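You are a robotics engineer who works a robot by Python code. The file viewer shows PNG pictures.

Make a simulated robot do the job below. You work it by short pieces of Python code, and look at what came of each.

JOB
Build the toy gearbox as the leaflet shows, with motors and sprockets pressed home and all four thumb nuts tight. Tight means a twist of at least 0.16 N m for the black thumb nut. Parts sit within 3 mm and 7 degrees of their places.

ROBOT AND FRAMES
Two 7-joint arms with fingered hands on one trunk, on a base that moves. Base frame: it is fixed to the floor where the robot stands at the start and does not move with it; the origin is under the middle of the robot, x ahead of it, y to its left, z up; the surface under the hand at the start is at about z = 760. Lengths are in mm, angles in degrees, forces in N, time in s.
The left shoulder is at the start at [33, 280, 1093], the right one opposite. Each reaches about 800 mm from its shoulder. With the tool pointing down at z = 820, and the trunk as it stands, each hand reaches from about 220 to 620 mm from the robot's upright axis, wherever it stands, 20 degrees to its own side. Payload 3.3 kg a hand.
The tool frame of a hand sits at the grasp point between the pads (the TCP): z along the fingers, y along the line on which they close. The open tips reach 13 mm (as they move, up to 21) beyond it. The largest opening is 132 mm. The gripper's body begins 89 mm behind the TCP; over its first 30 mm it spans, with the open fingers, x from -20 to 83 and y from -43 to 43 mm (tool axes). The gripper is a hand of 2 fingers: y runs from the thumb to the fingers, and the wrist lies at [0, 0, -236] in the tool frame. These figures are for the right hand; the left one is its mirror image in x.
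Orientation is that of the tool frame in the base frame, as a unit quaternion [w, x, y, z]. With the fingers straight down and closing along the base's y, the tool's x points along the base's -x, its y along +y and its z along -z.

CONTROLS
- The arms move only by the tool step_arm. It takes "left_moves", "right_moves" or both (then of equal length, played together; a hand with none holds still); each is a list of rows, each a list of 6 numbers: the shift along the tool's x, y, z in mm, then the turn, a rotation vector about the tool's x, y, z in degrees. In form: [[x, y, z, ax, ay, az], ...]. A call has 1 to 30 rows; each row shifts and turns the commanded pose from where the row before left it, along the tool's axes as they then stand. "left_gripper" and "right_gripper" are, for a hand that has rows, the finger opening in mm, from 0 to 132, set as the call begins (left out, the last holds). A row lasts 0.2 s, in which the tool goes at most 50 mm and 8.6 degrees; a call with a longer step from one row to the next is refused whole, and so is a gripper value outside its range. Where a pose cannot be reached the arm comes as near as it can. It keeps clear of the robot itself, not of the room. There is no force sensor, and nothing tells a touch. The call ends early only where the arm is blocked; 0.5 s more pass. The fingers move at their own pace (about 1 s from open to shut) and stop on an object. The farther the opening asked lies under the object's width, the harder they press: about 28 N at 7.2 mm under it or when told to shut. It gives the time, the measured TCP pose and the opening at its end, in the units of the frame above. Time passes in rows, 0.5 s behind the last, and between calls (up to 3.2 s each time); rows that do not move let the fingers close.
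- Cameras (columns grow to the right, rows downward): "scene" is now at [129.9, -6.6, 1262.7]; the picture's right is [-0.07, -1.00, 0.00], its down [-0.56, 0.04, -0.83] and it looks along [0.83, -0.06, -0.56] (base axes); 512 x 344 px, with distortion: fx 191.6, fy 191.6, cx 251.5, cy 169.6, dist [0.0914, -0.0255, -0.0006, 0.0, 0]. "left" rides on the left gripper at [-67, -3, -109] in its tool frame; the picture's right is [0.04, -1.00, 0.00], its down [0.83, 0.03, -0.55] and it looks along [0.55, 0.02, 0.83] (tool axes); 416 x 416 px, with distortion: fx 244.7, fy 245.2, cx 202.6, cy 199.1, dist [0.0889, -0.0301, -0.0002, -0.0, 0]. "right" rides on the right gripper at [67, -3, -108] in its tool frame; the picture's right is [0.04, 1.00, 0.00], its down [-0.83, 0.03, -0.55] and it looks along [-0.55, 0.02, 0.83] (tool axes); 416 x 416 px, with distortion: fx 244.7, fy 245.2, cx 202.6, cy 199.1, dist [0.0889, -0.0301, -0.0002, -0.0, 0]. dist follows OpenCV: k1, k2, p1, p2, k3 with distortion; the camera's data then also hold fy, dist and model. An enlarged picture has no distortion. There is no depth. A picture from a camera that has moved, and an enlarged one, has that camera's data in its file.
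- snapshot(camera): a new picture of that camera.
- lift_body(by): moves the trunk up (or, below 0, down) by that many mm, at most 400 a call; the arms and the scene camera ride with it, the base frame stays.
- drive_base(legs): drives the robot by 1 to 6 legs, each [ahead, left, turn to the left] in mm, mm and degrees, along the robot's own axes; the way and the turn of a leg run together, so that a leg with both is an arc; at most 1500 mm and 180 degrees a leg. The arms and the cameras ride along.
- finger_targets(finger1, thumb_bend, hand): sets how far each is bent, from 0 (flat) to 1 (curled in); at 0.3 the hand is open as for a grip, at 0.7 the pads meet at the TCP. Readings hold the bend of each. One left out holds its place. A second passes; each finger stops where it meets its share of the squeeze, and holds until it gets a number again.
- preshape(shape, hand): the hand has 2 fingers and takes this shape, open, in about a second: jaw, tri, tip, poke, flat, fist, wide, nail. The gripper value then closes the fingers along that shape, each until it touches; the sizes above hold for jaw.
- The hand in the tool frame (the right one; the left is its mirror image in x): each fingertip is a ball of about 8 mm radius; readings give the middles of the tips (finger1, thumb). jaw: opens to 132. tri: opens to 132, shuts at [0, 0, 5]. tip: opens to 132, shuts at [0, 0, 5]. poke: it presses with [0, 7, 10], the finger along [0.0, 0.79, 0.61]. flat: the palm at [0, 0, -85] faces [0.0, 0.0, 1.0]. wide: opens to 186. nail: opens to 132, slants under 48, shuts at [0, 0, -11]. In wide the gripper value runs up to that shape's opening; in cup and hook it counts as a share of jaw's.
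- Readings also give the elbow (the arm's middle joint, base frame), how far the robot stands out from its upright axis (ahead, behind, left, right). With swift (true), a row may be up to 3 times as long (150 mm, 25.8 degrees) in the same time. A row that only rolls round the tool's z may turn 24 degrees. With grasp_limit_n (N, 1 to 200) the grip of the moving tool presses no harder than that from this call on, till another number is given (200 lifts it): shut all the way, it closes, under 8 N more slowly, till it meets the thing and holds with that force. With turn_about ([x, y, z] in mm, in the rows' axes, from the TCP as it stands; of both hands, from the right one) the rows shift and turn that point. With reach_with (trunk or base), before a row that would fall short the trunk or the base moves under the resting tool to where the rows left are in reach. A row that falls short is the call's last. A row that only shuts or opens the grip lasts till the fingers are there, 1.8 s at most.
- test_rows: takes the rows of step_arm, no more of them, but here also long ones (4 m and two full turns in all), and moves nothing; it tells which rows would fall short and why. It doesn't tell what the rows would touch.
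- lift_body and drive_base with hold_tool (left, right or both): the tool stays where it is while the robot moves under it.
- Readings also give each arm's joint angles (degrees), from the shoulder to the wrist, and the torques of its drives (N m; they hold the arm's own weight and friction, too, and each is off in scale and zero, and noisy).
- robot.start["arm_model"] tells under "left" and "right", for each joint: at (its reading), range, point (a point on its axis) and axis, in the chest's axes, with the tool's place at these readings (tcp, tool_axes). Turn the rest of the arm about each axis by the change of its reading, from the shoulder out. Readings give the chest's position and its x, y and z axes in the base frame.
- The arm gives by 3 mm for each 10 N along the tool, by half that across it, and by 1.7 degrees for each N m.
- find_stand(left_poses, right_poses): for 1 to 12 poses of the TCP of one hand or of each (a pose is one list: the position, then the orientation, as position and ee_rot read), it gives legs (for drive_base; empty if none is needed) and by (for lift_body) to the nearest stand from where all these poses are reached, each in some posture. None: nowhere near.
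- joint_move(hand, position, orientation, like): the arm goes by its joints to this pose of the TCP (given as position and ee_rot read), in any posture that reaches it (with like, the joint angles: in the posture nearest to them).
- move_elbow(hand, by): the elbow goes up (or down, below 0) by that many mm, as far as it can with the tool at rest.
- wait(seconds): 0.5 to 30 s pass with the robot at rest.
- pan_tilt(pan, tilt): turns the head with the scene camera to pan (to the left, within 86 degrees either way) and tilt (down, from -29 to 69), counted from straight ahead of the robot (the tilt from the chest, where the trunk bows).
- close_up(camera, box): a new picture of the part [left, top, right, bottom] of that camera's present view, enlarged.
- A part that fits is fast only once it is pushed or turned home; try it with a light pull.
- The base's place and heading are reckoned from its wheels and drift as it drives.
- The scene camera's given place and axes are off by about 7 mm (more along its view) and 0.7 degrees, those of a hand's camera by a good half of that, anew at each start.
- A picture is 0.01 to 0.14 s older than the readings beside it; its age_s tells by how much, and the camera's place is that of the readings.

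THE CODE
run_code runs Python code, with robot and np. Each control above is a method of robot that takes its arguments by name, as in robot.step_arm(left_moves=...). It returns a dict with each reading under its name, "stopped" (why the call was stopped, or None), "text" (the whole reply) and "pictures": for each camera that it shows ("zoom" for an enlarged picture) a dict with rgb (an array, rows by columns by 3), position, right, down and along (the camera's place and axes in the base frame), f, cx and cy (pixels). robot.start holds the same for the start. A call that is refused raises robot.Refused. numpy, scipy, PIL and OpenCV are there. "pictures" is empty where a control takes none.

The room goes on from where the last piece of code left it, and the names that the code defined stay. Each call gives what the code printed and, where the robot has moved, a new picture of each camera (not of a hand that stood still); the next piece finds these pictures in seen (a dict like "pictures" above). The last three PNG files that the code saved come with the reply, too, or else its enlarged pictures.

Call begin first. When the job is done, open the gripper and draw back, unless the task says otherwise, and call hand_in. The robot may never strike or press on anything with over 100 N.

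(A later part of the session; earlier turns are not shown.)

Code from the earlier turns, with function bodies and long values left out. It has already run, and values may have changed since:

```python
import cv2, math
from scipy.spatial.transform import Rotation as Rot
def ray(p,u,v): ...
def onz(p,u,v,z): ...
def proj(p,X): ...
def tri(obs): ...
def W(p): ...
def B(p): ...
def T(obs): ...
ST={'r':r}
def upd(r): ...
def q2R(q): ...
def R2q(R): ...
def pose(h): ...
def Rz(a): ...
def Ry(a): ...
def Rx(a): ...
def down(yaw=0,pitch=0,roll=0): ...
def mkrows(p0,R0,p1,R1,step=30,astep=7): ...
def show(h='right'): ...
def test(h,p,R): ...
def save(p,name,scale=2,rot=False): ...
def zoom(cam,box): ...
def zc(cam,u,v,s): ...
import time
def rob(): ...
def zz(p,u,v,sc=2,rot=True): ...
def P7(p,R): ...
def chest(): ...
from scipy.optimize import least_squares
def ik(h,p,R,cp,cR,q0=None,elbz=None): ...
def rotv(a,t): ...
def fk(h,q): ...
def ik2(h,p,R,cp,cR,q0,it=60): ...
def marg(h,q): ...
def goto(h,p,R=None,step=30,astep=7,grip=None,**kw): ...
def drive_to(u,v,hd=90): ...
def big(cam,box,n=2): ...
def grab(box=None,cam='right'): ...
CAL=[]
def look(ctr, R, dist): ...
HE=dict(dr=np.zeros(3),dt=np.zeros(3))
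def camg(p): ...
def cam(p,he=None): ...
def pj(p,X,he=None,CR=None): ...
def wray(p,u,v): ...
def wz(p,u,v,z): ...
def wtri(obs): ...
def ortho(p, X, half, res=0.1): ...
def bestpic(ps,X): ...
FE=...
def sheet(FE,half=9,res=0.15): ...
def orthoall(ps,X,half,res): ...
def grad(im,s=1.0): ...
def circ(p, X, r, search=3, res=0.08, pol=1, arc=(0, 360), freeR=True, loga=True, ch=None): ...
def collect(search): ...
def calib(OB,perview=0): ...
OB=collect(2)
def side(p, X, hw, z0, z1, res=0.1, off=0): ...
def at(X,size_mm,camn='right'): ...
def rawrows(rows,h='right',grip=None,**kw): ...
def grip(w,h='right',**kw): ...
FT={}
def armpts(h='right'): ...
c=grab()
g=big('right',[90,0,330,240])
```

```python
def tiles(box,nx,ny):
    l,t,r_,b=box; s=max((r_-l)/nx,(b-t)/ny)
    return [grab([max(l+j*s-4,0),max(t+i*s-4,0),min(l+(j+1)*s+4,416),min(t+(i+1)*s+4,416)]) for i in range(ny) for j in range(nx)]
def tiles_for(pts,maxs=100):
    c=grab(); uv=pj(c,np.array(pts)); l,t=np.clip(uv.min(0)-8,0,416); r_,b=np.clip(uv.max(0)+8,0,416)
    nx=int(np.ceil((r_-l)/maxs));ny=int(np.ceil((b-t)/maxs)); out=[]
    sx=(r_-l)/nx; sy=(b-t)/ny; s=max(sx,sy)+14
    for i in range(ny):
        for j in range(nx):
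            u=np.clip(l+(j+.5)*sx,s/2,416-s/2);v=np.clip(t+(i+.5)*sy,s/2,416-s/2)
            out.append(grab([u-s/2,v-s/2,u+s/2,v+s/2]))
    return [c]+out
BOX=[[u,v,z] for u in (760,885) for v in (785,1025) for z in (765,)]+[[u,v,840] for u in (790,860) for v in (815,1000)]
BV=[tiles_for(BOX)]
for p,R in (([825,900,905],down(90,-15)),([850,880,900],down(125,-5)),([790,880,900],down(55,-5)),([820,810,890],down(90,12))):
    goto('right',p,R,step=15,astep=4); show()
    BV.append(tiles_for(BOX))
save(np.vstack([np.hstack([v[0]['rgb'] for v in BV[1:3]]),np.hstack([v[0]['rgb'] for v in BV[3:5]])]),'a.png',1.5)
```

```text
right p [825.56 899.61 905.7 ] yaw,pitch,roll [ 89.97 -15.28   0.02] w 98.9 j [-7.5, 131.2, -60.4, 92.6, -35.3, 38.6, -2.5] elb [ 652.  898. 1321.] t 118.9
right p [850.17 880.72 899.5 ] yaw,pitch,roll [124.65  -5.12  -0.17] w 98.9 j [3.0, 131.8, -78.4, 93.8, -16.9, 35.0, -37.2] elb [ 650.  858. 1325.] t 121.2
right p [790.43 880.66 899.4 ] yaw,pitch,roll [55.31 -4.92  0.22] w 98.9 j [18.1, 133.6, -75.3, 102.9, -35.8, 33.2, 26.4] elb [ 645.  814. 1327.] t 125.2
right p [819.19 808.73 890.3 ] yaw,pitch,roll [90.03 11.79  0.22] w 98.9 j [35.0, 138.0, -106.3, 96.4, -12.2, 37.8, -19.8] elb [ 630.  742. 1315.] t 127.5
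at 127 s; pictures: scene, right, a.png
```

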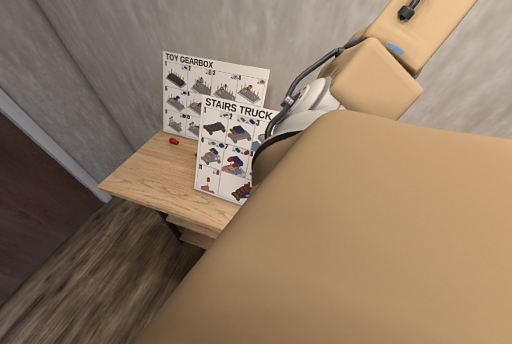

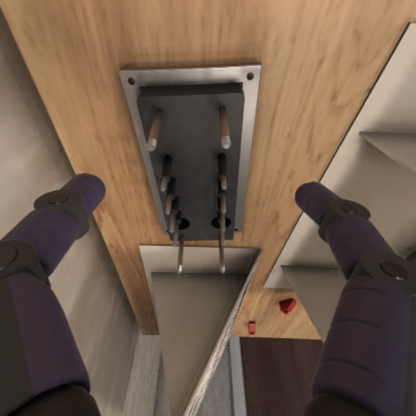

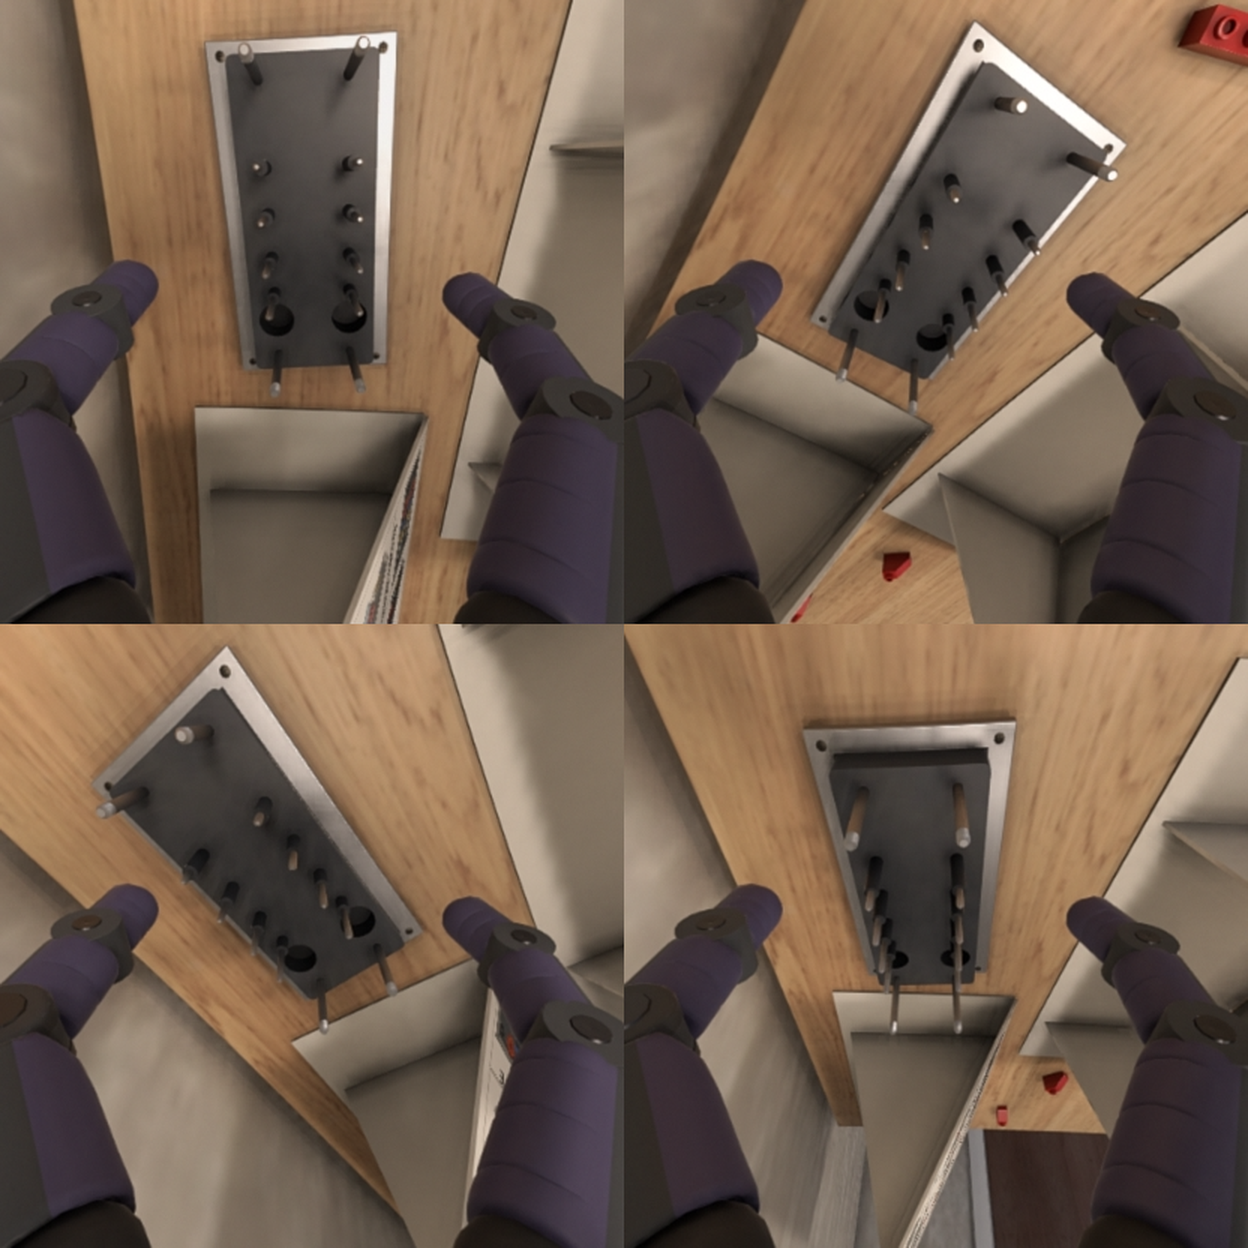

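```python
o1=dict(sF0=(220,56),sN0=(383,47),sF1=(252,363),pF0=(245,49),pN0=(362,42),pF1=(275,392),pN1=(361,389),rF=(255,167),bF=(260,222),yF=(265,274),wF=(270,316),rN=(359,161),bN=(359,217),yN=(359,270),wN=(358,313),mF=(277,320),mN=(349,317))
o2=dict(sF0=(978,45),sN0=(1108,148),sF1=(822,319),pF0=(1021,106),pN0=(1112,175),pF1=(841,378),pN1=(913,411),rF=(957,196),bF=(925,245),yF=(898,288),wF=(877,321),rN=(1038,252),bN=(1004,293),yN=(974,329),wN=(952,357),mF=(872,306),mN=(932,337))
BF={}
for k in o1:
    X,e=wtri([(BV[1][0],(o1[k][0]+.5)/1.5-.5,(o1[k][1]+.5)/1.5-.5),(BV[2][0],(o2[k][0]-624+.5)/1.5-.5,(o2[k][1]+.5)/1.5-.5)]); BF[k]=X; print(k,X,e)
BF['sN1']=wz(BV[1][0],376/1.5,356/1.5,BF['sF1'][2])
def gam(im,g=0.7): return (255*(im/255.)**g).astype(np.uint8)
rows=[]
for v in BV:
    rows.append(np.hstack([gam(ortho(bestpic(v[1:],X)[0],X,4.5,0.1)[0]) for k,X in BF.items() if k[0]!='m']))
save(np.vstack(rows),'a.png',1)
```

```text
sF0 [877.83 797.27 767.55] [0.01, 0.01]
sN0 [782.41 788.69 767.51] [0.16, 0.16]
sF1 [860.73 998.69 768.97] [0.59, 0.59]
pF0 [853.62 811.31 839.17] [0.04, 0.04]
pN0 [804.72 807.4  842.11] [0.2, 0.2]
pF1 [838.81 978.89 838.96] [0.31, 0.31]
pN1 [788.9  974.93 839.06] [0.53, 0.53]
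rF [850.49 855.95 831.18] [0.96, 0.96]
bF [848.26 882.72 834.73] [0.09, 0.09]
yF [845.6  909.49 836.87] [0.35, 0.35]
wF [842.87 933.57 836.17] [0.48, 0.48]
rN [800.27 851.92 833.79] [0.31, 0.31]
bN [798.29 878.49 835.28] [0.3, 0.3]
yN [795.62 906.05 834.42] [0.25, 0.25]
wN [793.78 929.48 835.11] [0.61, 0.61]
mF [841.   953.81 790.22] [0.26, 0.26]
mN [791.12 951.03 787.15] [0.29, 0.29]
at 127 s; pictures: a.png
```

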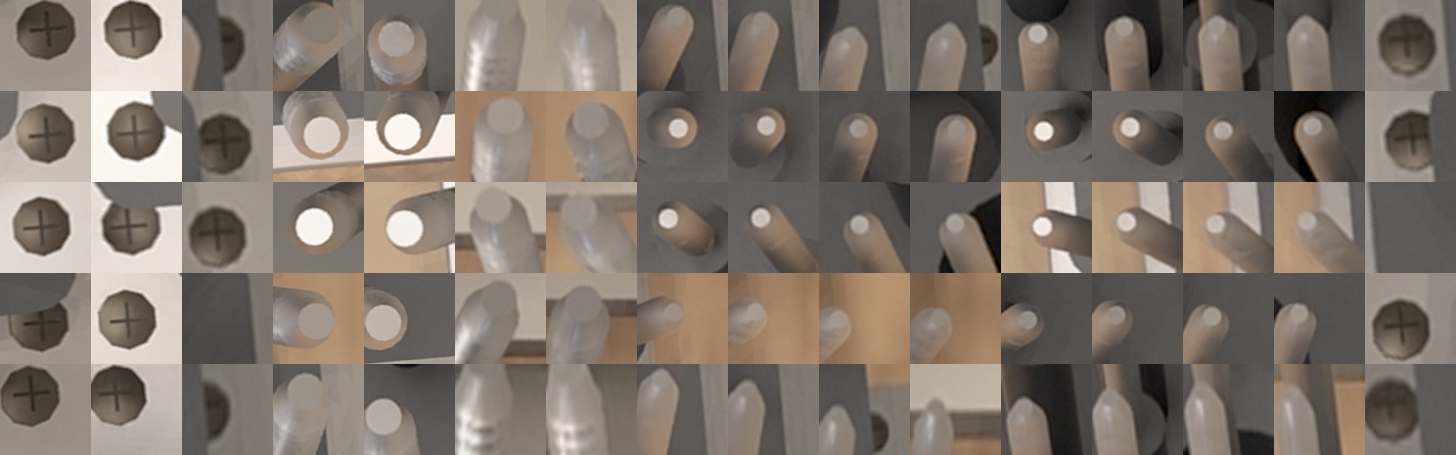

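```python
def fpar(k):
    if k[0]=='s': return dict(r=2.75,pol=1)
    if k[0]=='m': return dict(r=12.3,pol=1,res=0.12)
    if k[0]=='p': return dict(r=1.8,pol=0,res=0.05)
    return dict(r=0.9,pol=-1,res=0.04)
def fitf(v,k,X,search):
    p,m=bestpic(v,X)
    a=fpar(k); Xo,rr,q=circ(p,X,search=search,**a)
    return p,Xo,rr,q,m
def collectB(search):
    OB=[];rows=[]
    for i,v in enumerate(BV):
        row=[]
        for k,X in BF.items():
            p,Xo,rr,q,m=fitf(v[1:],k,X,search)
            ok=q>0.8 and abs(rr-fpar(k)['r'])<0.12+0.03*rr and m>10
            if ok: OB.append((k,i,p,pj(p,Xo)))
            h=max(3.5,rr*1.3); im=gam(ortho(p,Xo,h,h/40)[0]).copy(); cv2.circle(im,(40*16,40*16),int(rr/h*40*16),(0,255,0) if ok else (255,0,0),1,cv2.LINE_AA,4)
            cv2.putText(im,f'{k} {rr:.2f}',(2,10),0,0.35,(255,255,0),1); row.append(im)
        rows.append(np.hstack(row))
    save(np.vstack(rows),'a.png',1); return OB
OBB=collectB(2.2)
```

```text
at 127 s; pictures: a.png
```

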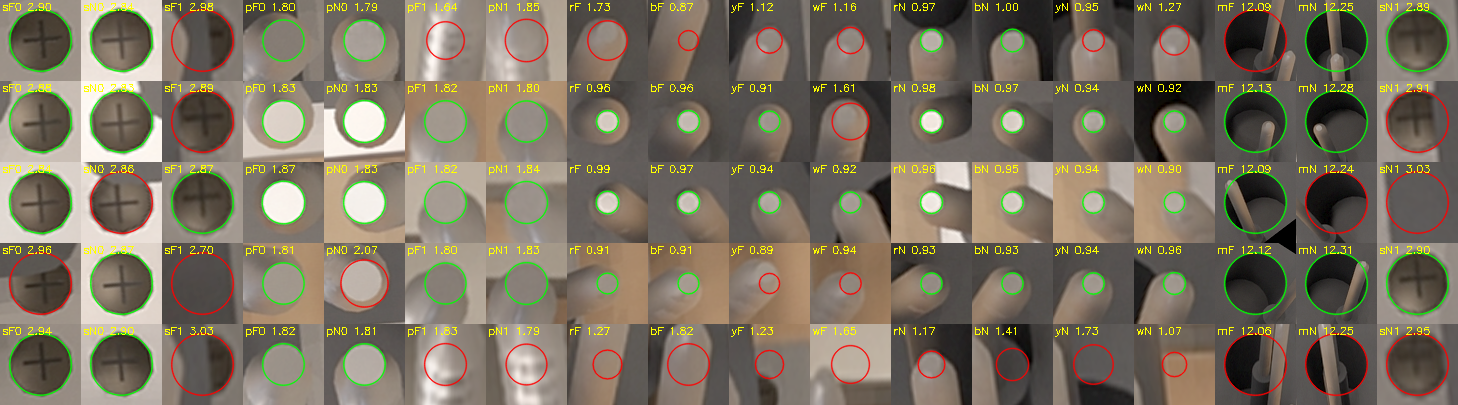

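```python
def jointBA(sets,sp=.35,sr=.1):
    # sets: list of (OB,points dict,nviews)
    idx=[];x0=[HE['dr'],HE['dt']];n=6
    for OBs,P,nv in sets:
        ks=sorted({o[0] for o in OBs}); idx.append((ks,n,n+3*len(ks))); x0+= [P[k] for k in ks]+[np.zeros(6*nv)]; n+=3*len(ks)+6*nv
    G=[[camg(o[2]) for o in s[0]] for s in sets]
    def f(x):
        dR=cv2.Rodrigues(np.radians(x[:3]))[0]; e=[];pri=[]
        for (OBs,P,nv),(ks,a,b),Gs in zip(sets,idx,G):
            PX=x[a:b].reshape(-1,3); pv=x[b:b+6*nv].reshape(-1,6); Rv=[cv2.Rodrigues(np.radians(t[3:]))[0] for t in pv]
            for (k,i,p,uv),(C,R) in zip(OBs,Gs):
                e.append((pj(p,PX[ks.index(k)],CR=(C+R@x[3:6]+pv[i,:3],Rv[i]@R@dR))-uv)/0.3)
            pri.append((pv/[sp,sp,sp,sr,sr,sr]).ravel())
        return np.concatenate(e+pri+[x[3:6]/3])
    s=least_squares(f,np.concatenate(x0),loss='soft_l1',f_scale=2,max_nfev=30)
    HE['dr']=s.x[:3];HE['dt']=s.x[3:6]; ne=2*sum(len(t[0]) for t in sets)
    print(HE,'rms',np.sqrt((s.fun[:ne]**2).mean())*.3,'sd',np.sqrt(np.diag(np.linalg.pinv(s.jac.T@s.jac)))[:6])
    for (OBs,P,nv),(ks,a,b) in zip(sets,idx):
        for j,k in enumerate(ks): P[k]=s.x[a+3*j:a+3*j+3]
    print(s.x[b:b+6*nv].reshape(-1,6))
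jointBA([(OB,FE,len(CAL)),(OBB,BF,len(BV))])
OBB=collectB(1.0)
jointBA([(OB,FE,len(CAL)),(OBB,BF,len(BV))])
o=np.mean([BF[k] for k in ('pF0','pN0','pF1','pN1')],0); d=BF['pF1']+BF['pN1']-BF['pF0']-BF['pN0']; ang=np.degrees(np.arctan2(-d[0],d[1]))
print(o,ang,d[2]/np.linalg.norm(d))
for k,X in BF.items(): print(k,Rz(-ang)@(X-o),sum(t[0]==k for t in OBB))
```

```text
{'dr': array([-0.32,  0.03,  0.17]), 'dt': array([ 1.08, -4.41,  0.98])} rms 0.074024432462042 sd [0.06 0.08 0.12 0.35 0.34 1.63]
[[-0.24 -1.04 -0.44  0.08  0.04 -0.05]
 [-0.67  0.06  0.35 -0.09  0.02  0.05]
 [-0.17  0.19  0.1  -0.03  0.09 -0.07]
 [ 0.54  0.3   0.02  0.01 -0.01  0.06]
 [ 0.59  0.06 -0.06 -0.03 -0.08 -0.07]]
{'dr': array([-0.32,  0.04,  0.16]), 'dt': array([ 1.06, -4.41,  1.02])} rms 0.07408152032329078 sd [0.06 0.08 0.12 0.35 0.34 1.63]
[[-0.26 -1.09 -0.4   0.1   0.03 -0.05]
 [-0.68  0.05  0.34 -0.09  0.01  0.04]
 [-0.16  0.21  0.09 -0.04  0.09 -0.07]
 [ 0.57  0.31  0.02  0.   -0.01  0.06]
 [ 0.58  0.06 -0.07 -0.02 -0.09 -0.06]]
[820.46 893.67 840.76] 4.758669675833023 -0.001416296441907268
sF0 [  47.4  -100.    -71.18] 4
sN0 [ -47.51 -100.05  -71.16] 4
sF1 [ 47.02 106.79 -81.11] 0
pF0 [ 24.97 -84.     0.1 ] 5
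pN0 [-24.97 -84.01   0.13] 5
pF1 [25.02 84.03 -0.17] 4
pN1 [-25.02  83.98  -0.07] 3
rF [ 24.95 -39.05  -7.42] 3
bF [ 24.96 -12.08  -5.4 ] 3
yF [24.96 14.92 -5.44] 3
wF [26.24 35.12  0.69] 1
rN [-24.97 -39.04  -7.4 ] 4
bN [-24.97 -12.07  -5.39] 4
yN [-24.98  14.95  -5.49] 3
wN [-25.01  38.97  -5.53] 3
mF [ 25.02  58.94 -51.6 ] 3
mN [-25.    58.96 -51.63] 3
sN1 [-47.59  99.91 -71.45] 2
at 127 s; pictures: a.png
```

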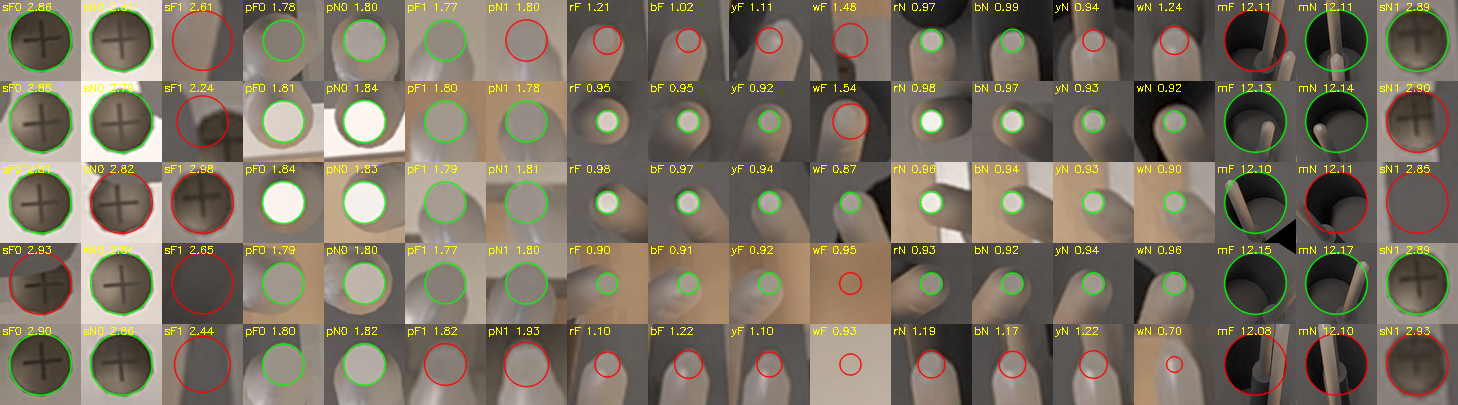

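```python
GM={}
for rn,x in (('F',25),('N',-25)):
    GM['p'+rn+'0']=np.array([x,-84,51.6]);GM['p'+rn+'1']=np.array([x,84,51.6])
    GM['r'+rn]=np.array([x,-39,44.2]);GM['b'+rn]=np.array([x,-12,46.2]);GM['y'+rn]=np.array([x,15,46.2]);GM['w'+rn]=np.array([x,39,46.2]);GM['m'+rn]=np.array([x,59,0.])
    GM['s'+rn+'0']=np.array([x*1.9,-100,-19.65]);GM['s'+rn+'1']=np.array([x*1.9,100,-19.65])
GB=dict(o=o-[0,0,51.6],R=Rz(ang))
def gw(X): return GB['o']+np.asarray(X,float)@GB['R'].T
def wg(X): return (np.asarray(X,float)-GB['o'])@GB['R']
def orthoall(ps,X,half,res):
    out=None
    for p in ps:
        im,ok=ortho(p,X,half,res)
        if out is None: out=np.zeros_like(im)
        out[ok]=im[ok]
    return out
def side_all(ps,X,hw,z0,z1,res=0.1,off=0,zref=0):
    C,_=cam(ps[0]); d=np.array([X[0]-C[0],X[1]-C[1],0.]);d/=np.linalg.norm(d); rt=np.array([d[1],-d[0],0])
    a=np.arange(-hw,hw,res); zs=np.arange(z1,z0,-res)
    G=np.array([X[0],X[1],zref])-d*off+a[None,:,None]*rt+zs[:,None,None]*np.array([0,0,1.])
    im=np.zeros(G.shape,np.uint8)
    for p in ps:
        uv=pj(p,G).astype(np.float32); ok=(uv.min(-1)>=1)&(uv.max(-1)<=414)
        im[ok]=cv2.remap(p['rgb'],uv[...,0],uv[...,1],cv2.INTER_CUBIC)[ok]
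    im=gam(im,0.55)
    for z in range(int(np.ceil(z0)),int(z1)):
        y=int(round((z1-z)/res)); cv2.line(im,(0,y),(12 if z%5==0 else 5,y),(255,255,0),1)
        cv2.line(im,(len(a)//2-1,y),(len(a)//2+1,y),(255,0,255) if z%5==0 else (0,255,255),1)
        if z%5==0: cv2.putText(im,str(z),(14,y+4),0,0.4,(255,255,0),1)
    return im
zr=GB['o'][2]
ims=[side_all(BV[3],gw(GM[k]),7,-4,56,0.08,0,zr) for k in ('wF','yF','bF','rF')]+[side_all(BV[4],gw(GM[k]),7,-4,56,0.08,0,zr) for k in ('pF0','pN0','rN')]
save(np.hstack(ims),'a.png',1)
ims=[gam(orthoall(BV[1],gw(GM['mN']+[0,0,z]),18,0.1),0.4) for z in (0,-14,-16,-18)]
for im in ims: cv2.circle(im,(180,180),121,(255,255,0),1)
save(np.hstack(ims),'b.png',1)
```

```text
at 127 s; pictures: a.png, b.png
```

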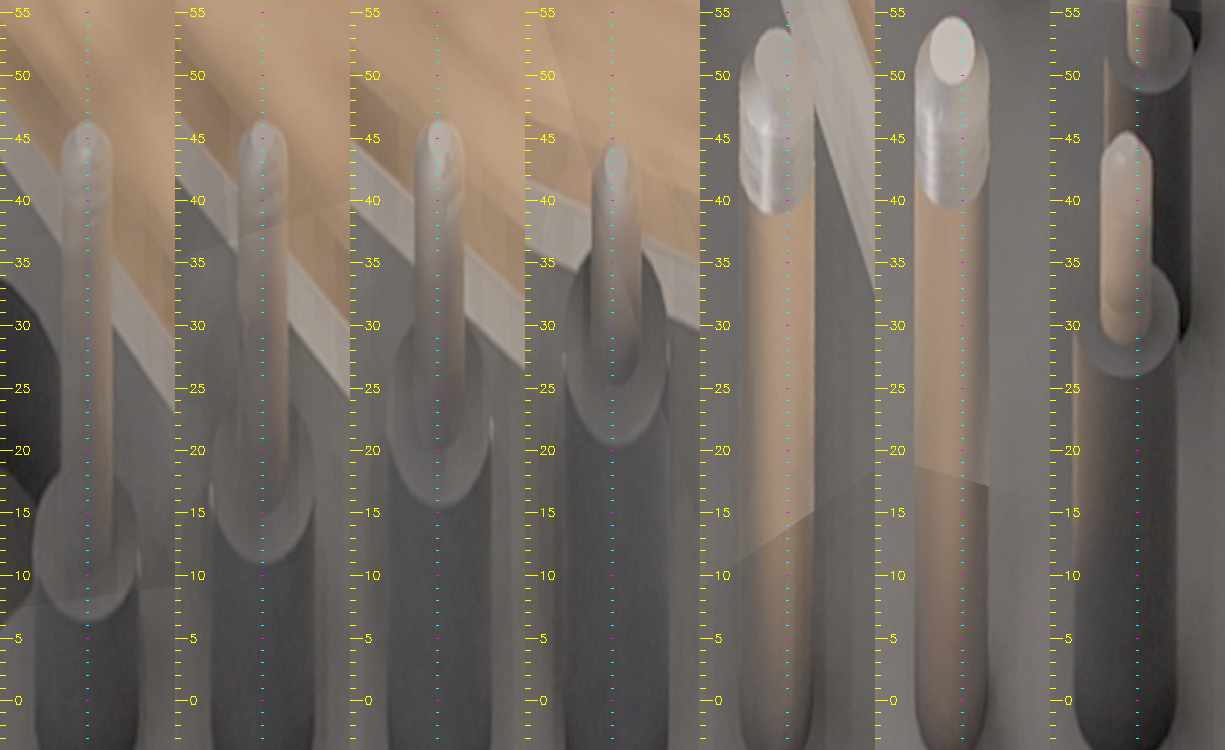

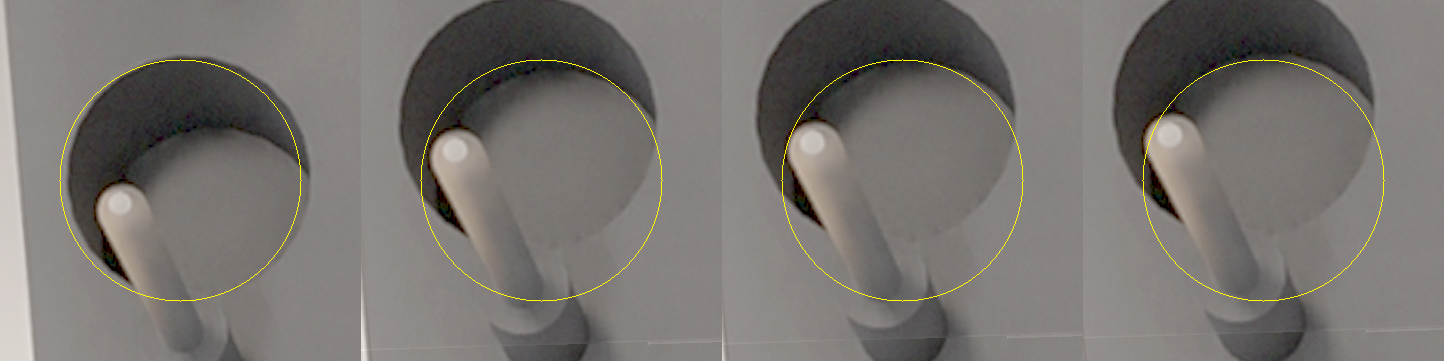

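```python
def e_circle(c,r,n=None,arc=(0,360),w=1.):
    n=n or int(np.clip(2*np.pi*r*(arc[1]-arc[0])/360/0.6,14,70))
    t=np.radians(np.linspace(arc[0],arc[1],n,endpoint=False))
    return ('pts',np.array(c,float)+r*np.c_[np.cos(t),np.sin(t),0*t],np.c_[-np.sin(t),np.cos(t),0*t],w)
def e_line(a,b,ds=2.5,w=1.):
    a=np.array(a,float);b=np.array(b,float);n=max(2,int(np.linalg.norm(b-a)/ds)); t=(np.arange(n)+.5)/n
    return ('pts',a+t[:,None]*(b-a),np.tile((b-a)/np.linalg.norm(b-a),(n,1)),w)
def e_cyl(x,y,r,z0,z1,ds=1.5,w=1.): return ('cyl',np.array([x,y]),r,np.arange(z0+ds/2,z1,ds),w)
def e_near(c,r,half=75,w=1.): return ('near',np.array(c,float),r,half,w)   # the arc that faces the camera (half<0: the far arc)
def e_poly(xy,z,w=1.,minlen=0.3):
    xy=np.array(xy,float); a=xy;b=np.roll(xy,-1,0);L=np.linalg.norm(b-a,axis=1);k=L>minlen
    return ('pts',np.c_[(a+b)[k]/2,np.full(k.sum(),z)],np.c_[((b-a)/L[:,None])[k],np.zeros(k.sum())],w)
def samples(model,Cl):
    P=[];T_=[];Wt=[];I=[]
    for i,m in enumerate(model):
        if m[0]=='near':
            a=np.degrees(np.arctan2(Cl[1]-m[1][1],Cl[0]-m[1][0]))+(180 if m[3]<0 else 0); m=e_circle(m[1],m[2],arc=(a-abs(m[3]),a+abs(m[3])),w=m[4])
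        if m[0]=='pts': p,t=m[1],m[2]
        else:
            d=Cl[:2]-m[1];D=np.linalg.norm(d)
            if D<m[2]*3: continue
            d=d/D; ca=m[2]/D; sa=np.sqrt(1-ca*ca); nrm=np.array([-d[1],d[0]])
            p=np.vstack([np.c_[np.tile(m[1]+m[2]*(ca*d+s*sa*nrm),(len(m[3]),1)),m[3]] for s in (1,-1)]); t=np.tile([0,0,1.],(len(p),1))
        P.append(p);T_.append(t);Wt.append(np.full(len(p),m[-1]));I.append(np.full(len(p),i))
    return np.vstack(P),np.vstack(T_),np.concatenate(Wt),np.concatenate(I)
def gimg(p):
    if '_g' not in p:
        f=40*np.log(p['rgb'].astype(np.float32)+20); p['_g']=grad(f,0.9)
    return p['_g']
def toolpose(p):
    C,R=camg(p); Rt=R@MR.T; return C-Rt@MT,Rt
_all=[v[0] for v in CAL]+[v[0] for v in BV]
MR=Rot.from_matrix([p['tR'].T@camg(p)[1] for p in _all]).mean().as_matrix(); MT=np.mean([p['tR'].T@(camg(p)[0]-p['tp']) for p in _all],0)
print(MT,np.std([p['tR'].T@(camg(p)[0]-p['tp']) for p in _all],0),MR)
def rayhit(C,X,a,b,r):
    # is the sight line C->X blocked by the capsule a-b?
    out=np.zeros(len(X),bool); d=X-C; L=np.linalg.norm(d,axis=1); d=d/L[:,None]
    for t in np.linspace(0,1,max(2,int(np.linalg.norm(b-a)/(r*.6))+2)):
        s=a+t*(b-a)-C; al=d@s; out|=(al<L)&((s@s-al*al)<r*r)
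    return out
def fingers(p):
    tp,tR=toolpose(p); out=[]
    for t in p.get('tips',[]):
        t=np.array(t); s=np.sign(t[1]); k1=t+[0,s*19,-19]; k2=np.array([0,s*(abs(t[1])*0.55+42),-48.]); k3=np.array([0,s*35,-100.])
        out+=[(tp+tR@t,tp+tR@k1,9.3),(tp+tR@k1,tp+tR@k2,14),(tp+tR@k2,tp+tR@k3,15)]
    return out
def grab(box=None,cam='right'):
    p=zoom(cam,box) if box is not None else robot.snapshot(camera=cam)['pictures'][cam]
    p=dict(p); p['tp'],p['tR']=pose(cam); p['tips']=ST['r'][cam+'_fingertips']; return p
def fitpose(ps,model,o,R,sig=(2,2,1,.5,.5,1),L=(1.5,1.0,0.6,0.4,0.3),occl=None,piv=(0,0,0),verbose=False,gmin=0.8):
    o=np.array(o,float);R=R.copy(); piv=np.array(piv,float); c0=o+R@piv;R0=R.copy(); sig=np.array(sig,float)
    for Lm in L:
        c=o+R@piv; Js=[];ds=[];ws=[];dbg=[];ids=[]
        for p in ps:
            C,Rc=cam(p); P,T_,Wt,I=samples(model,(C-o)@R); X=o+P@R.T; Tw=T_@R.T
            uv=pj(p,X); dep=((X-C)@Rc)[:,2]; sc=p['f']/dep; hh,ww=p['rgb'].shape[:2]
            ok=(uv[:,0]>4)&(uv[:,0]<ww-5)&(uv[:,1]>4)&(uv[:,1]<hh-5)&(dep>20)
            for a,b,r_ in fingers(p): ok&=~rayhit(C,X,a,b,r_)
            if occl is not None: ok&=~occl(C,X)
            if ok.sum()==0: continue
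            X,Tw,Wt,uv,sc,I=X[ok],Tw[ok],Wt[ok],uv[ok],sc[ok],I[ok]
            t=pj(p,X+0.05*Tw)-uv; t/=np.linalg.norm(t,axis=1)[:,None]+1e-9; n=np.c_[-t[:,1],t[:,0]]
            s=np.linspace(-1,1,41)[None,:]*np.maximum(Lm*sc,2.0)[:,None]
            xs=(uv[:,0,None]+s*n[:,0,None]).astype(np.float32);ys=(uv[:,1,None]+s*n[:,1,None]).astype(np.float32)
            gx,gy=gimg(p); ax=cv2.remap(gx,xs,ys,cv2.INTER_LINEAR);ay=cv2.remap(gy,xs,ys,cv2.INTER_LINEAR)
            gn=np.linalg.norm(ax*n[:,0,None,None]+ay*n[:,1,None,None],axis=2); gt=np.linalg.norm(ax*t[:,0,None,None]+ay*t[:,1,None,None],axis=2)
            gq=np.maximum(gn-0.7*gt,0); pk=np.zeros_like(gq,bool); pk[:,1:-1]=(gn[:,1:-1]>=gn[:,:-2])&(gn[:,1:-1]>gn[:,2:])
            scq=np.sqrt(gq)*pk*(1-0.45*np.linspace(-1,1,41)**2); k=scq.argmax(1); ii=np.arange(len(k)); gm=gq[ii,k]*pk[ii,k]
            kk=np.clip(k,1,39); a_,b_,c_=gn[ii,kk-1],gn[ii,kk],gn[ii,kk+1]; off=np.clip(0.5*(a_-c_)/(a_-2*b_+c_-1e-9),-1,1)
            d=s[ii,k]+off*(s[:,1]-s[:,0]); w=Wt*np.clip(gm/2.5,0,1)*(gm>gmin)
            J=np.zeros((len(X),6))
            for j in range(3):
                e=np.eye(3)[j]; J[:,j]=((pj(p,X+0.01*e)-uv)*n).sum(1)/0.01
            J[:,3:]=np.cross(X-c,J[:,:3])*np.pi/180
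            Js.append(J/sc[:,None]);ds.append(d/sc);ws.append(w);dbg.append((p,uv,uv+d[:,None]*n));ids.append(I)
        J=np.vstack(Js);d=np.concatenate(ds);w=np.concatenate(ws)
        pr=np.r_[c0-c,Rot.from_matrix(R0@R.T).as_rotvec(degrees=True)]
        x=np.zeros(6)
        for it in range(12):
            e=d-J@x; s0=max(Lm*0.25,0.07) if it>2 else Lm*0.6; ww=w/(1+(e/s0)**2)**(1 if it<6 else 2)/0.25**2
            H=(J*ww[:,None]).T@J+np.diag(1/sig**2); x=np.linalg.solve(H,(J*ww[:,None]).T@d+pr/sig**2)
        R=Rot.from_rotvec(x[3:],degrees=True).as_matrix()@R; o=c+x[:3]-R@piv
    e=d-J@x; inl=(abs(e)<0.15)&(w>0)
    info=dict(n=len(d),inl=int(inl.sum()),rms=float(np.sqrt((e[inl]**2).mean())) if inl.any() else 9,sd=np.sqrt(np.diag(np.linalg.inv(H))),dbg=dbg,mask=inl,ids=np.concatenate(ids),e=e,w=w)
    return o,R,info
def drawfit(info,scale=1.5,g=0.7):
    ims=[];i=0
    for p,uv,uv2 in info['dbg']:
        im=cv2.resize(gam(p['rgb'],g),None,fx=scale,fy=scale,interpolation=cv2.INTER_CUBIC)
        for a,m in zip(uv,info['mask'][i:i+len(uv)]): cv2.circle(im,(int(((a[0]+.5)*scale-.5)*16),int(((a[1]+.5)*scale-.5)*16)),16,(0,255,0) if m else (255,0,0),-1,cv2.LINE_AA,4)
        i+=len(uv); ims.append(im)
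    return ims
def mosaic(ims,nc=3):
    ims=list(ims); nc=min(nc,len(ims))
    while len(ims)%nc: ims.append(np.zeros_like(ims[0]))
    return np.vstack([np.hstack(ims[i:i+nc]) for i in range(0,len(ims),nc)])
SEAT=dict(w=13,y=19,b=25,r=31)
def basemodel(skip=()):
    M=[]
    for k,X in GM.items():
        if k in skip: continue
        if k[0]=='s': M.append(e_circle(X,2.87,20))
        elif k[0]=='m': M.append(e_circle(X,12.12,50))
        elif k[0]=='p': M+=[e_circle(X,1.8,16),e_cyl(X[0],X[1],3.0,3,47,2.5)]
        else: M+=[e_circle(X,0.94,12),e_cyl(X[0],X[1],2.0,SEAT[k[0]]+5,X[2]-4,2),e_cyl(X[0],X[1],4.1,2,SEAT[k[0]]-1,2.5,.5)]
    return M
def fmt(o,R,info=None):
    e=Rot.from_matrix(R).as_euler('ZYX',degrees=True)
    return f"o {o} yaw {e[0]:.2f} tilt(x,y) {e[2]:.2f} {e[1]:.2f}"+(f" n {info['inl']}/{info['n']} rms {info['rms']:.3f} sd {info['sd']}" if info else '')
t0=time.time()
for v in BV:
    o_,R_,inf=fitpose(v[1:],basemodel(),GB['o'],GB['R']); print(fmt(o_,R_,inf))
print(time.time()-t0)
o_,R_,inf=fitpose(BV[0][1:],basemodel(),GB['o'],GB['R']); save(mosaic(drawfit(inf,1.1),2),'a.png',1)
save(gam(orthoall(BV[1][1:],gw([0,0,0]),120,0.2)),'b.png',1)
```

```text
[  68.23   -3.36 -107.51] [0.89 1.06 0.58] [[ 0.04 -0.83 -0.55]
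 [ 1.    0.03  0.02]
 [ 0.   -0.55  0.83]]
o [820.71 894.43 789.17] yaw 4.82 tilt(x,y) -0.12 0.02 n 614/781 rms 0.071 sd [0.03 0.05 0.08 0.04 0.04 0.02]
o [821.21 893.96 788.81] yaw 4.72 tilt(x,y) 0.10 -0.01 n 648/861 rms 0.070 sd [0.03 0.02 0.08 0.04 0.05 0.02]
o [820.87 893.5  788.92] yaw 4.82 tilt(x,y) 0.06 -0.10 n 939/1143 rms 0.069 sd [0.03 0.02 0.06 0.03 0.04 0.02]
o [819.98 893.25 789.05] yaw 4.72 tilt(x,y) -0.00 -0.01 n 875/1143 rms 0.069 sd [0.03 0.02 0.06 0.04 0.04 0.02]
o [819.35 893.7  789.31] yaw 4.83 tilt(x,y) 0.05 0.13 n 602/903 rms 0.073 sd [0.03 0.07 0.08 0.03 0.04 0.02]
2.0891594886779785
at 127 s; pictures: a.png, b.png
```

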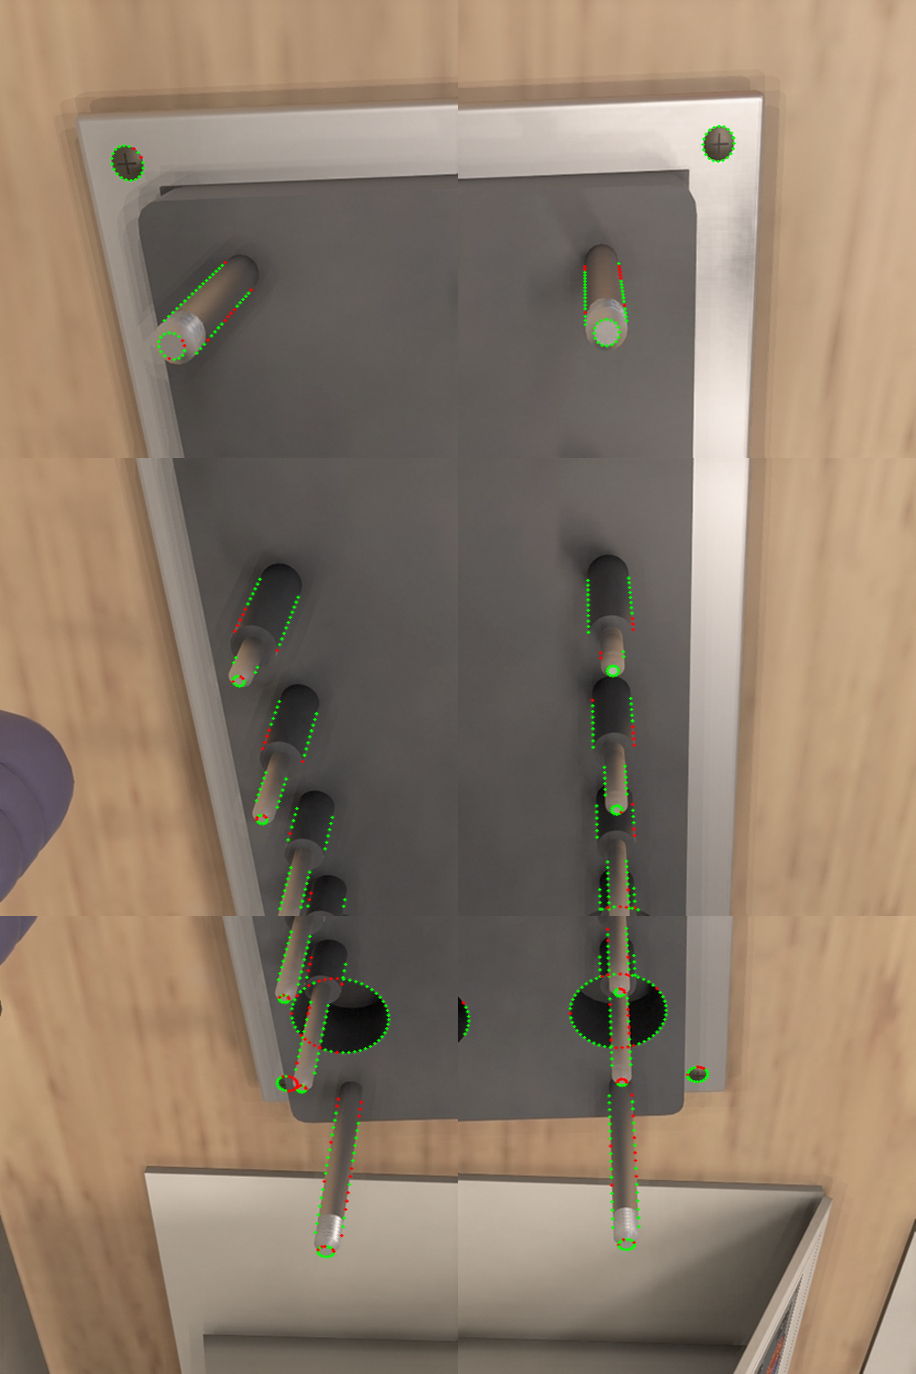

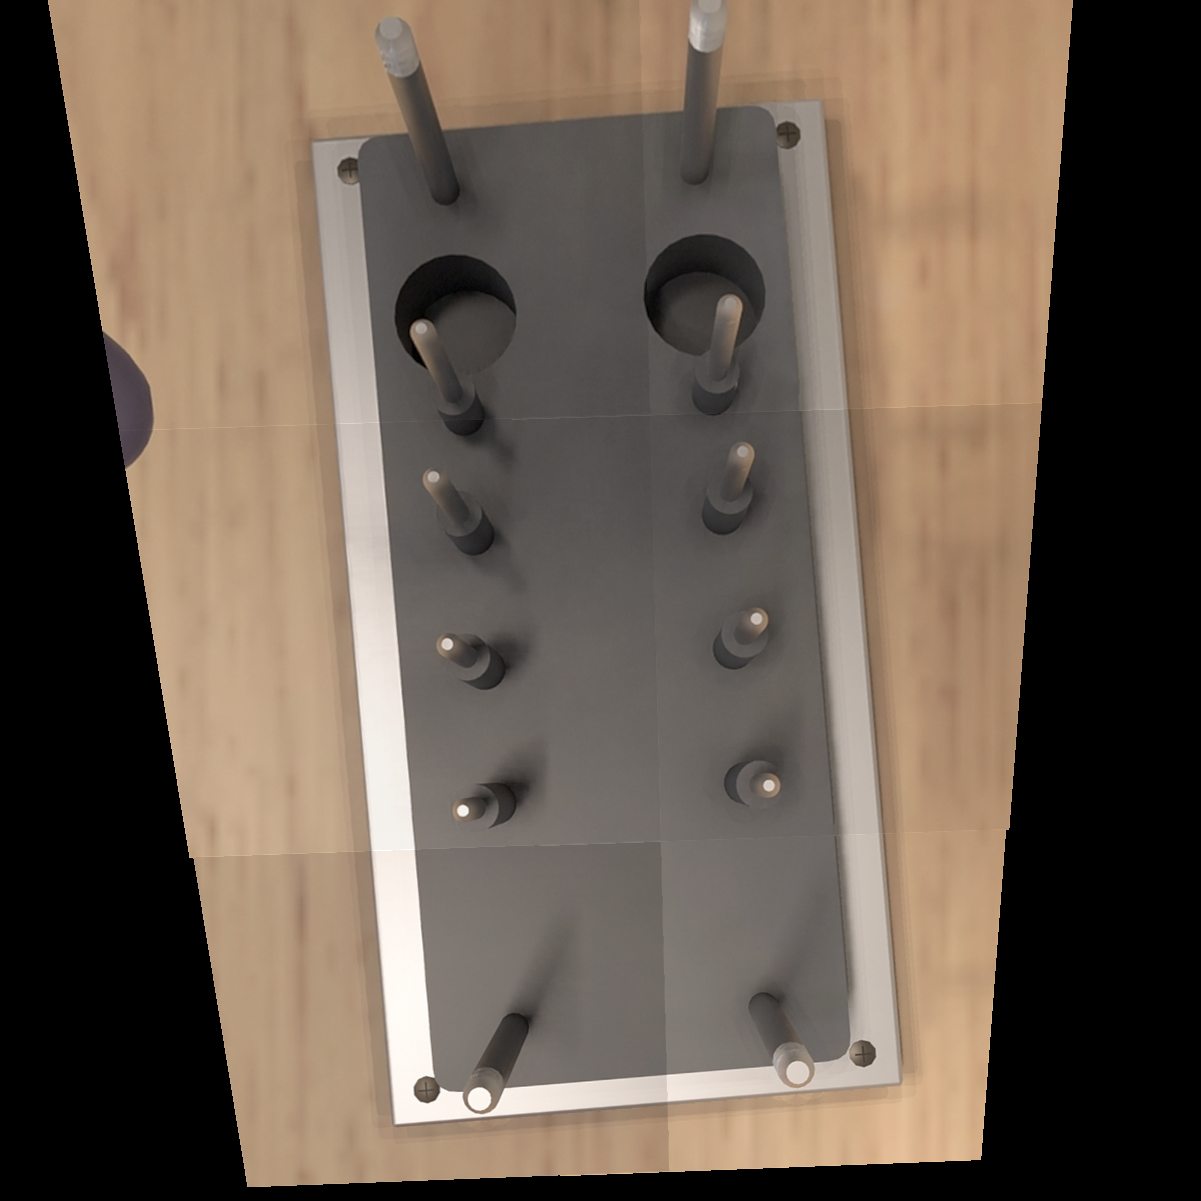

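```python
PV=[fitpose(v[1:],basemodel(),GB['o'],GB['R'])[:2] for v in BV]
def scan(mk,vals,views):
    res=[]
    for a in vals:
        tot=0
        for i in views:
            _,_,inf=fitpose(BV[i][1:],mk(a),*PV[i],sig=[1e-4]*6,L=(0.3,)); tot+=((abs(inf['e'])<0.08)*inf['w']).sum()
        res.append(tot)
    res=np.array(res); k=np.argsort(-res)[:3]; return [(round(float(vals[j]),2),round(float(res[j]))) for j in k]
print('block x',scan(lambda a:[e_line([s*a,-88,0],[s*a,88,0]) for s in (1,-1)],np.arange(41,43,.1),(0,1,2,3)))
print('block y',scan(lambda a:[e_line([-35,s*a,0],[35,s*a,0]) for s in (1,-1)],np.arange(94.5,96.6,.1),(0,1,2,3)))
print('plate x',scan(lambda a:[e_line([s*a,-100,-20],[s*a,100,-20]) for s in (1,-1)],np.arange(53,56,.1),(0,1,2,3)))
print('plate y',scan(lambda a:[e_line([-50,-a,-20],[50,-a,-20])],np.arange(105.5,108.5,.1),(0,1,2,3)))
for g_ in 'wybr':
    print(g_,scan(lambda a:[e_near([GM[g_+s][0],GM[g_+s][1],a],4.1,70) for s in 'FN'],np.arange(SEAT[g_]-2,SEAT[g_]+2,.2),(0,1,2,3,4)))
```

```text
block x [(42.0, 481), (41.9, 259), (42.1, 198)]
block y [(96.0, 202), (95.9, 92), (96.1, 79)]
plate x [(55.7, 204), (55.6, 180), (55.5, 159)]
plate y [(107.1, 160), (107.8, 62), (107.2, 61)]
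w [(13.8, 170), (13.6, 124), (14.0, 87)]
y [(19.2, 141), (19.4, 121), (19.0, 71)]
b [(24.8, 112), (24.6, 82), (25.0, 64)]
r [(30.2, 146), (30.4, 126), (30.0, 106)]
at 127 s; pictures: none, as the robot has not moved
```

```python
def tool():
    return toolpose(grab([150,150,250,250]))
def rel(d,dR=None,step=20,astep=6,grip=None,R=None,extra=0,**kw):
    # shift by d (bench axes) and turn by dR (bench axes) from the commanded pose
    if R is None: R=pose('right')[1]
    R1=R if dR is None else dR@R
    rows=mkrows(np.zeros(3),R,np.array(d,float),R1,step,astep)+[[0]*6]*extra
    for i in range(0,len(rows),30):
        r=rawrows(rows[i:i+30],'right',grip,**kw)
        if r['stopped']: break
    for l in r['text'].split('\n'):
        if 'short' in l: print('!!',l)
    return r
def mv(p,R=None,**kw):
    p0,R0=tool(); return rel(np.array(p,float)-p0,None if R is None else R@R0.T,R=R0,**kw)
mv(gw([0,-20,80]),down(94.8));show()
def vis():
    ps=tiles_for(gw([[x,y,z] for x in (-45,45) for y in (-90,90) for z in (0,50)]),150)
    o_,R_,inf=fitpose(ps[1:],basemodel(),GB['o'],GB['R'],L=(2,1.5,1,.6,.4,.3)); tp,tR=toolpose(ps[0])
    return (tp-o_)@R_, wg(tp), wg(pose('right')[0])
last=vis();print(last)
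for d in ([0,0,0],[.5,0,0],[.5,0,0],[-.5,0,0],[0,.5,0],[0,.5,0],[0,-1,0],[0,0,-5],[0,0,-5],[0,0,10],[0,20,0],[-20,0,0]):
    rel(GB['R']@np.array(d,float)); v=vis(); print(d,'seen',v[0]-last[0],'cam',v[1]-last[1],'read',v[2]-last[2]); last=v
```

```text
right p [823.42 874.03 869.7 ] yaw,pitch,roll [94.68  0.12 -0.3 ] w 98.9 j [17.8, 129.6, -84.2, 97.9, -22.9, 30.4, -12.8] elb [ 658.  815. 1310.] t 128.7
(array([  0.75, -20.31,  81.21]), array([ -0.32, -20.34,  81.2 ]), array([  1.32, -19.81,  80.54]))
[0, 0, 0] seen [ 0.06  0.05 -0.1 ] cam [ 0.11  0.09 -0.14] read [ 0.07  0.07 -0.1 ]
[0.5, 0, 0] seen [ 0.4  -0.1  -0.65] cam [ 0.97 -0.07 -1.13] read [-0.36 -0.2  -0.3 ]
[0.5, 0, 0] seen [-0.03 -0.   -0.15] cam [-0.07  0.08 -0.1 ] read [-0.07  0.07 -0.1 ]
[-0.5, 0, 0] seen [-0.03 -0.06  0.05] cam [ 0.01 -0.   -0.  ] read [-0.01 -0.14  0.1 ]
[0, 0.5, 0] seen [ 0.06  0.54 -0.62] cam [-0.35  0.24  0.41] read [ 1.28  0.23 -0.7 ]
[0, 0.5, 0] seen [0.09 0.53 0.27] cam [0.07 0.49 0.3 ] read [0.09 0.49 0.3 ]
[0, -1, 0] seen [ 0.69 -1.21  0.42] cam [2.06 0.73 0.61] read [-0.98  0.18 -0.1 ]
[0, 0, -5] seen [ 0.28  0.8  -4.92] cam [ 0.76 -0.4  -4.22] read [ 1.51 -1.19 -3.9 ]
[0, 0, -5] seen [-0.36  0.28 -5.11] cam [-2.58  0.05 -6.3 ] read [-1.02  1.1  -5.1 ]
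[0, 0, 10] seen [-0.57 -0.58  9.6 ] cam [ 0.23 -0.02  9.23] read [-0.75 -1.1   9.  ]
[0, 20, 0] seen [ 0.16 20.46 -0.23] cam [ 0.33 20.05  0.19] read [ 0.72 20.14  0.6 ]
[-20, 0, 0] seen [-20.31   0.01   0.35] cam [-19.53   1.01  -0.26] read [-20.59   0.18   1.  ]
at 134 s; pictures: scene, right, 317_zoom.png, 318_zoom.png, 319_zoom.png
```

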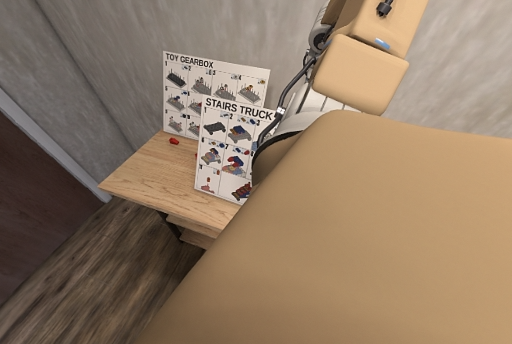

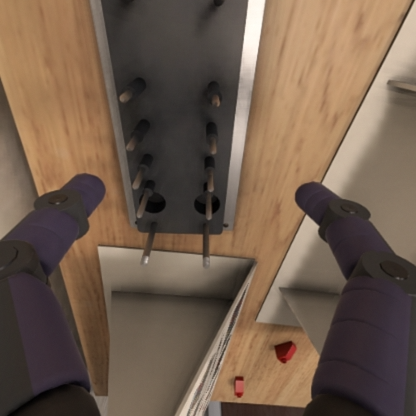

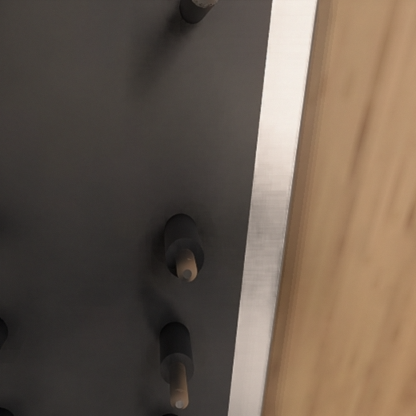

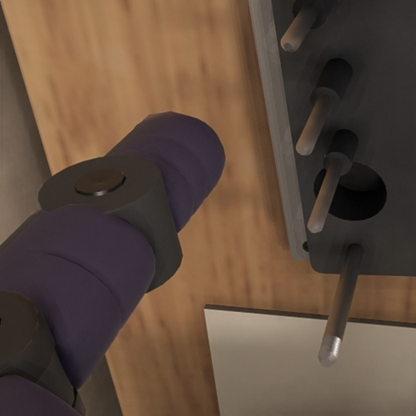

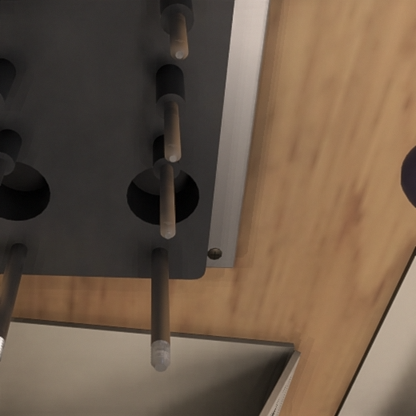

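```python
SEAT=dict(w=13.75,y=19.25,b=24.75,r=30.25)
def basemodel(skip=(),edges=True):
    M=[]
    for k,X in GM.items():
        if k in skip: continue
        if k[0]=='s': M.append(e_circle(X,2.87,20))
        elif k[0]=='m': M.append(e_circle(X,12.12,50))
        elif k[0]=='p': M+=[e_circle(X,1.8,16),e_cyl(X[0],X[1],3.0,3,47,2.5)]
        else: M+=[e_circle(X,0.94,12),e_cyl(X[0],X[1],2.0,SEAT[k[0]]+5,X[2]-4,2),e_cyl(X[0],X[1],4.1,2,SEAT[k[0]]-1,2.5,.5),e_near([X[0],X[1],SEAT[k[0]]],4.1,70)]
    if edges:
        M+=[e_line([s*42,-88,0],[s*42,88,0],4) for s in (1,-1)]+[e_line([-35,s*96,0],[35,s*96,0]) for s in (1,-1)]
    return M
ims=[]
for key in (('jaw',24),('jaw',12),('nail',12)):
    p=FT[key]; tp,tR=toolpose(p); C,Rc=cam(p); im=cv2.resize(gam(p['rgb'],0.5),None,fx=2,fy=2,interpolation=cv2.INTER_CUBIC)
    for t in p['tips']:
        X=tp+tR@t; d=X-C;d/=np.linalg.norm(d); a=np.cross(d,[0,0,1]);a/=np.linalg.norm(a);b=np.cross(d,a)
        th=np.linspace(0,6.28,40); uv=pj(p,X+8*(np.outer(np.cos(th),a)+np.outer(np.sin(th),b)))
        for q in uv: cv2.circle(im,(int(q[0]*2+1),int(q[1]*2+1)),1,(255,255,0),-1)
    ims.append(im[250:570])
save(np.vstack(ims),'a.png',1.3)
print('camera in tool',MT+MR@HE['dt'])
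```

```text
camera in tool [  71.38   -2.43 -104.22]
at 134 s; pictures: a.png
```

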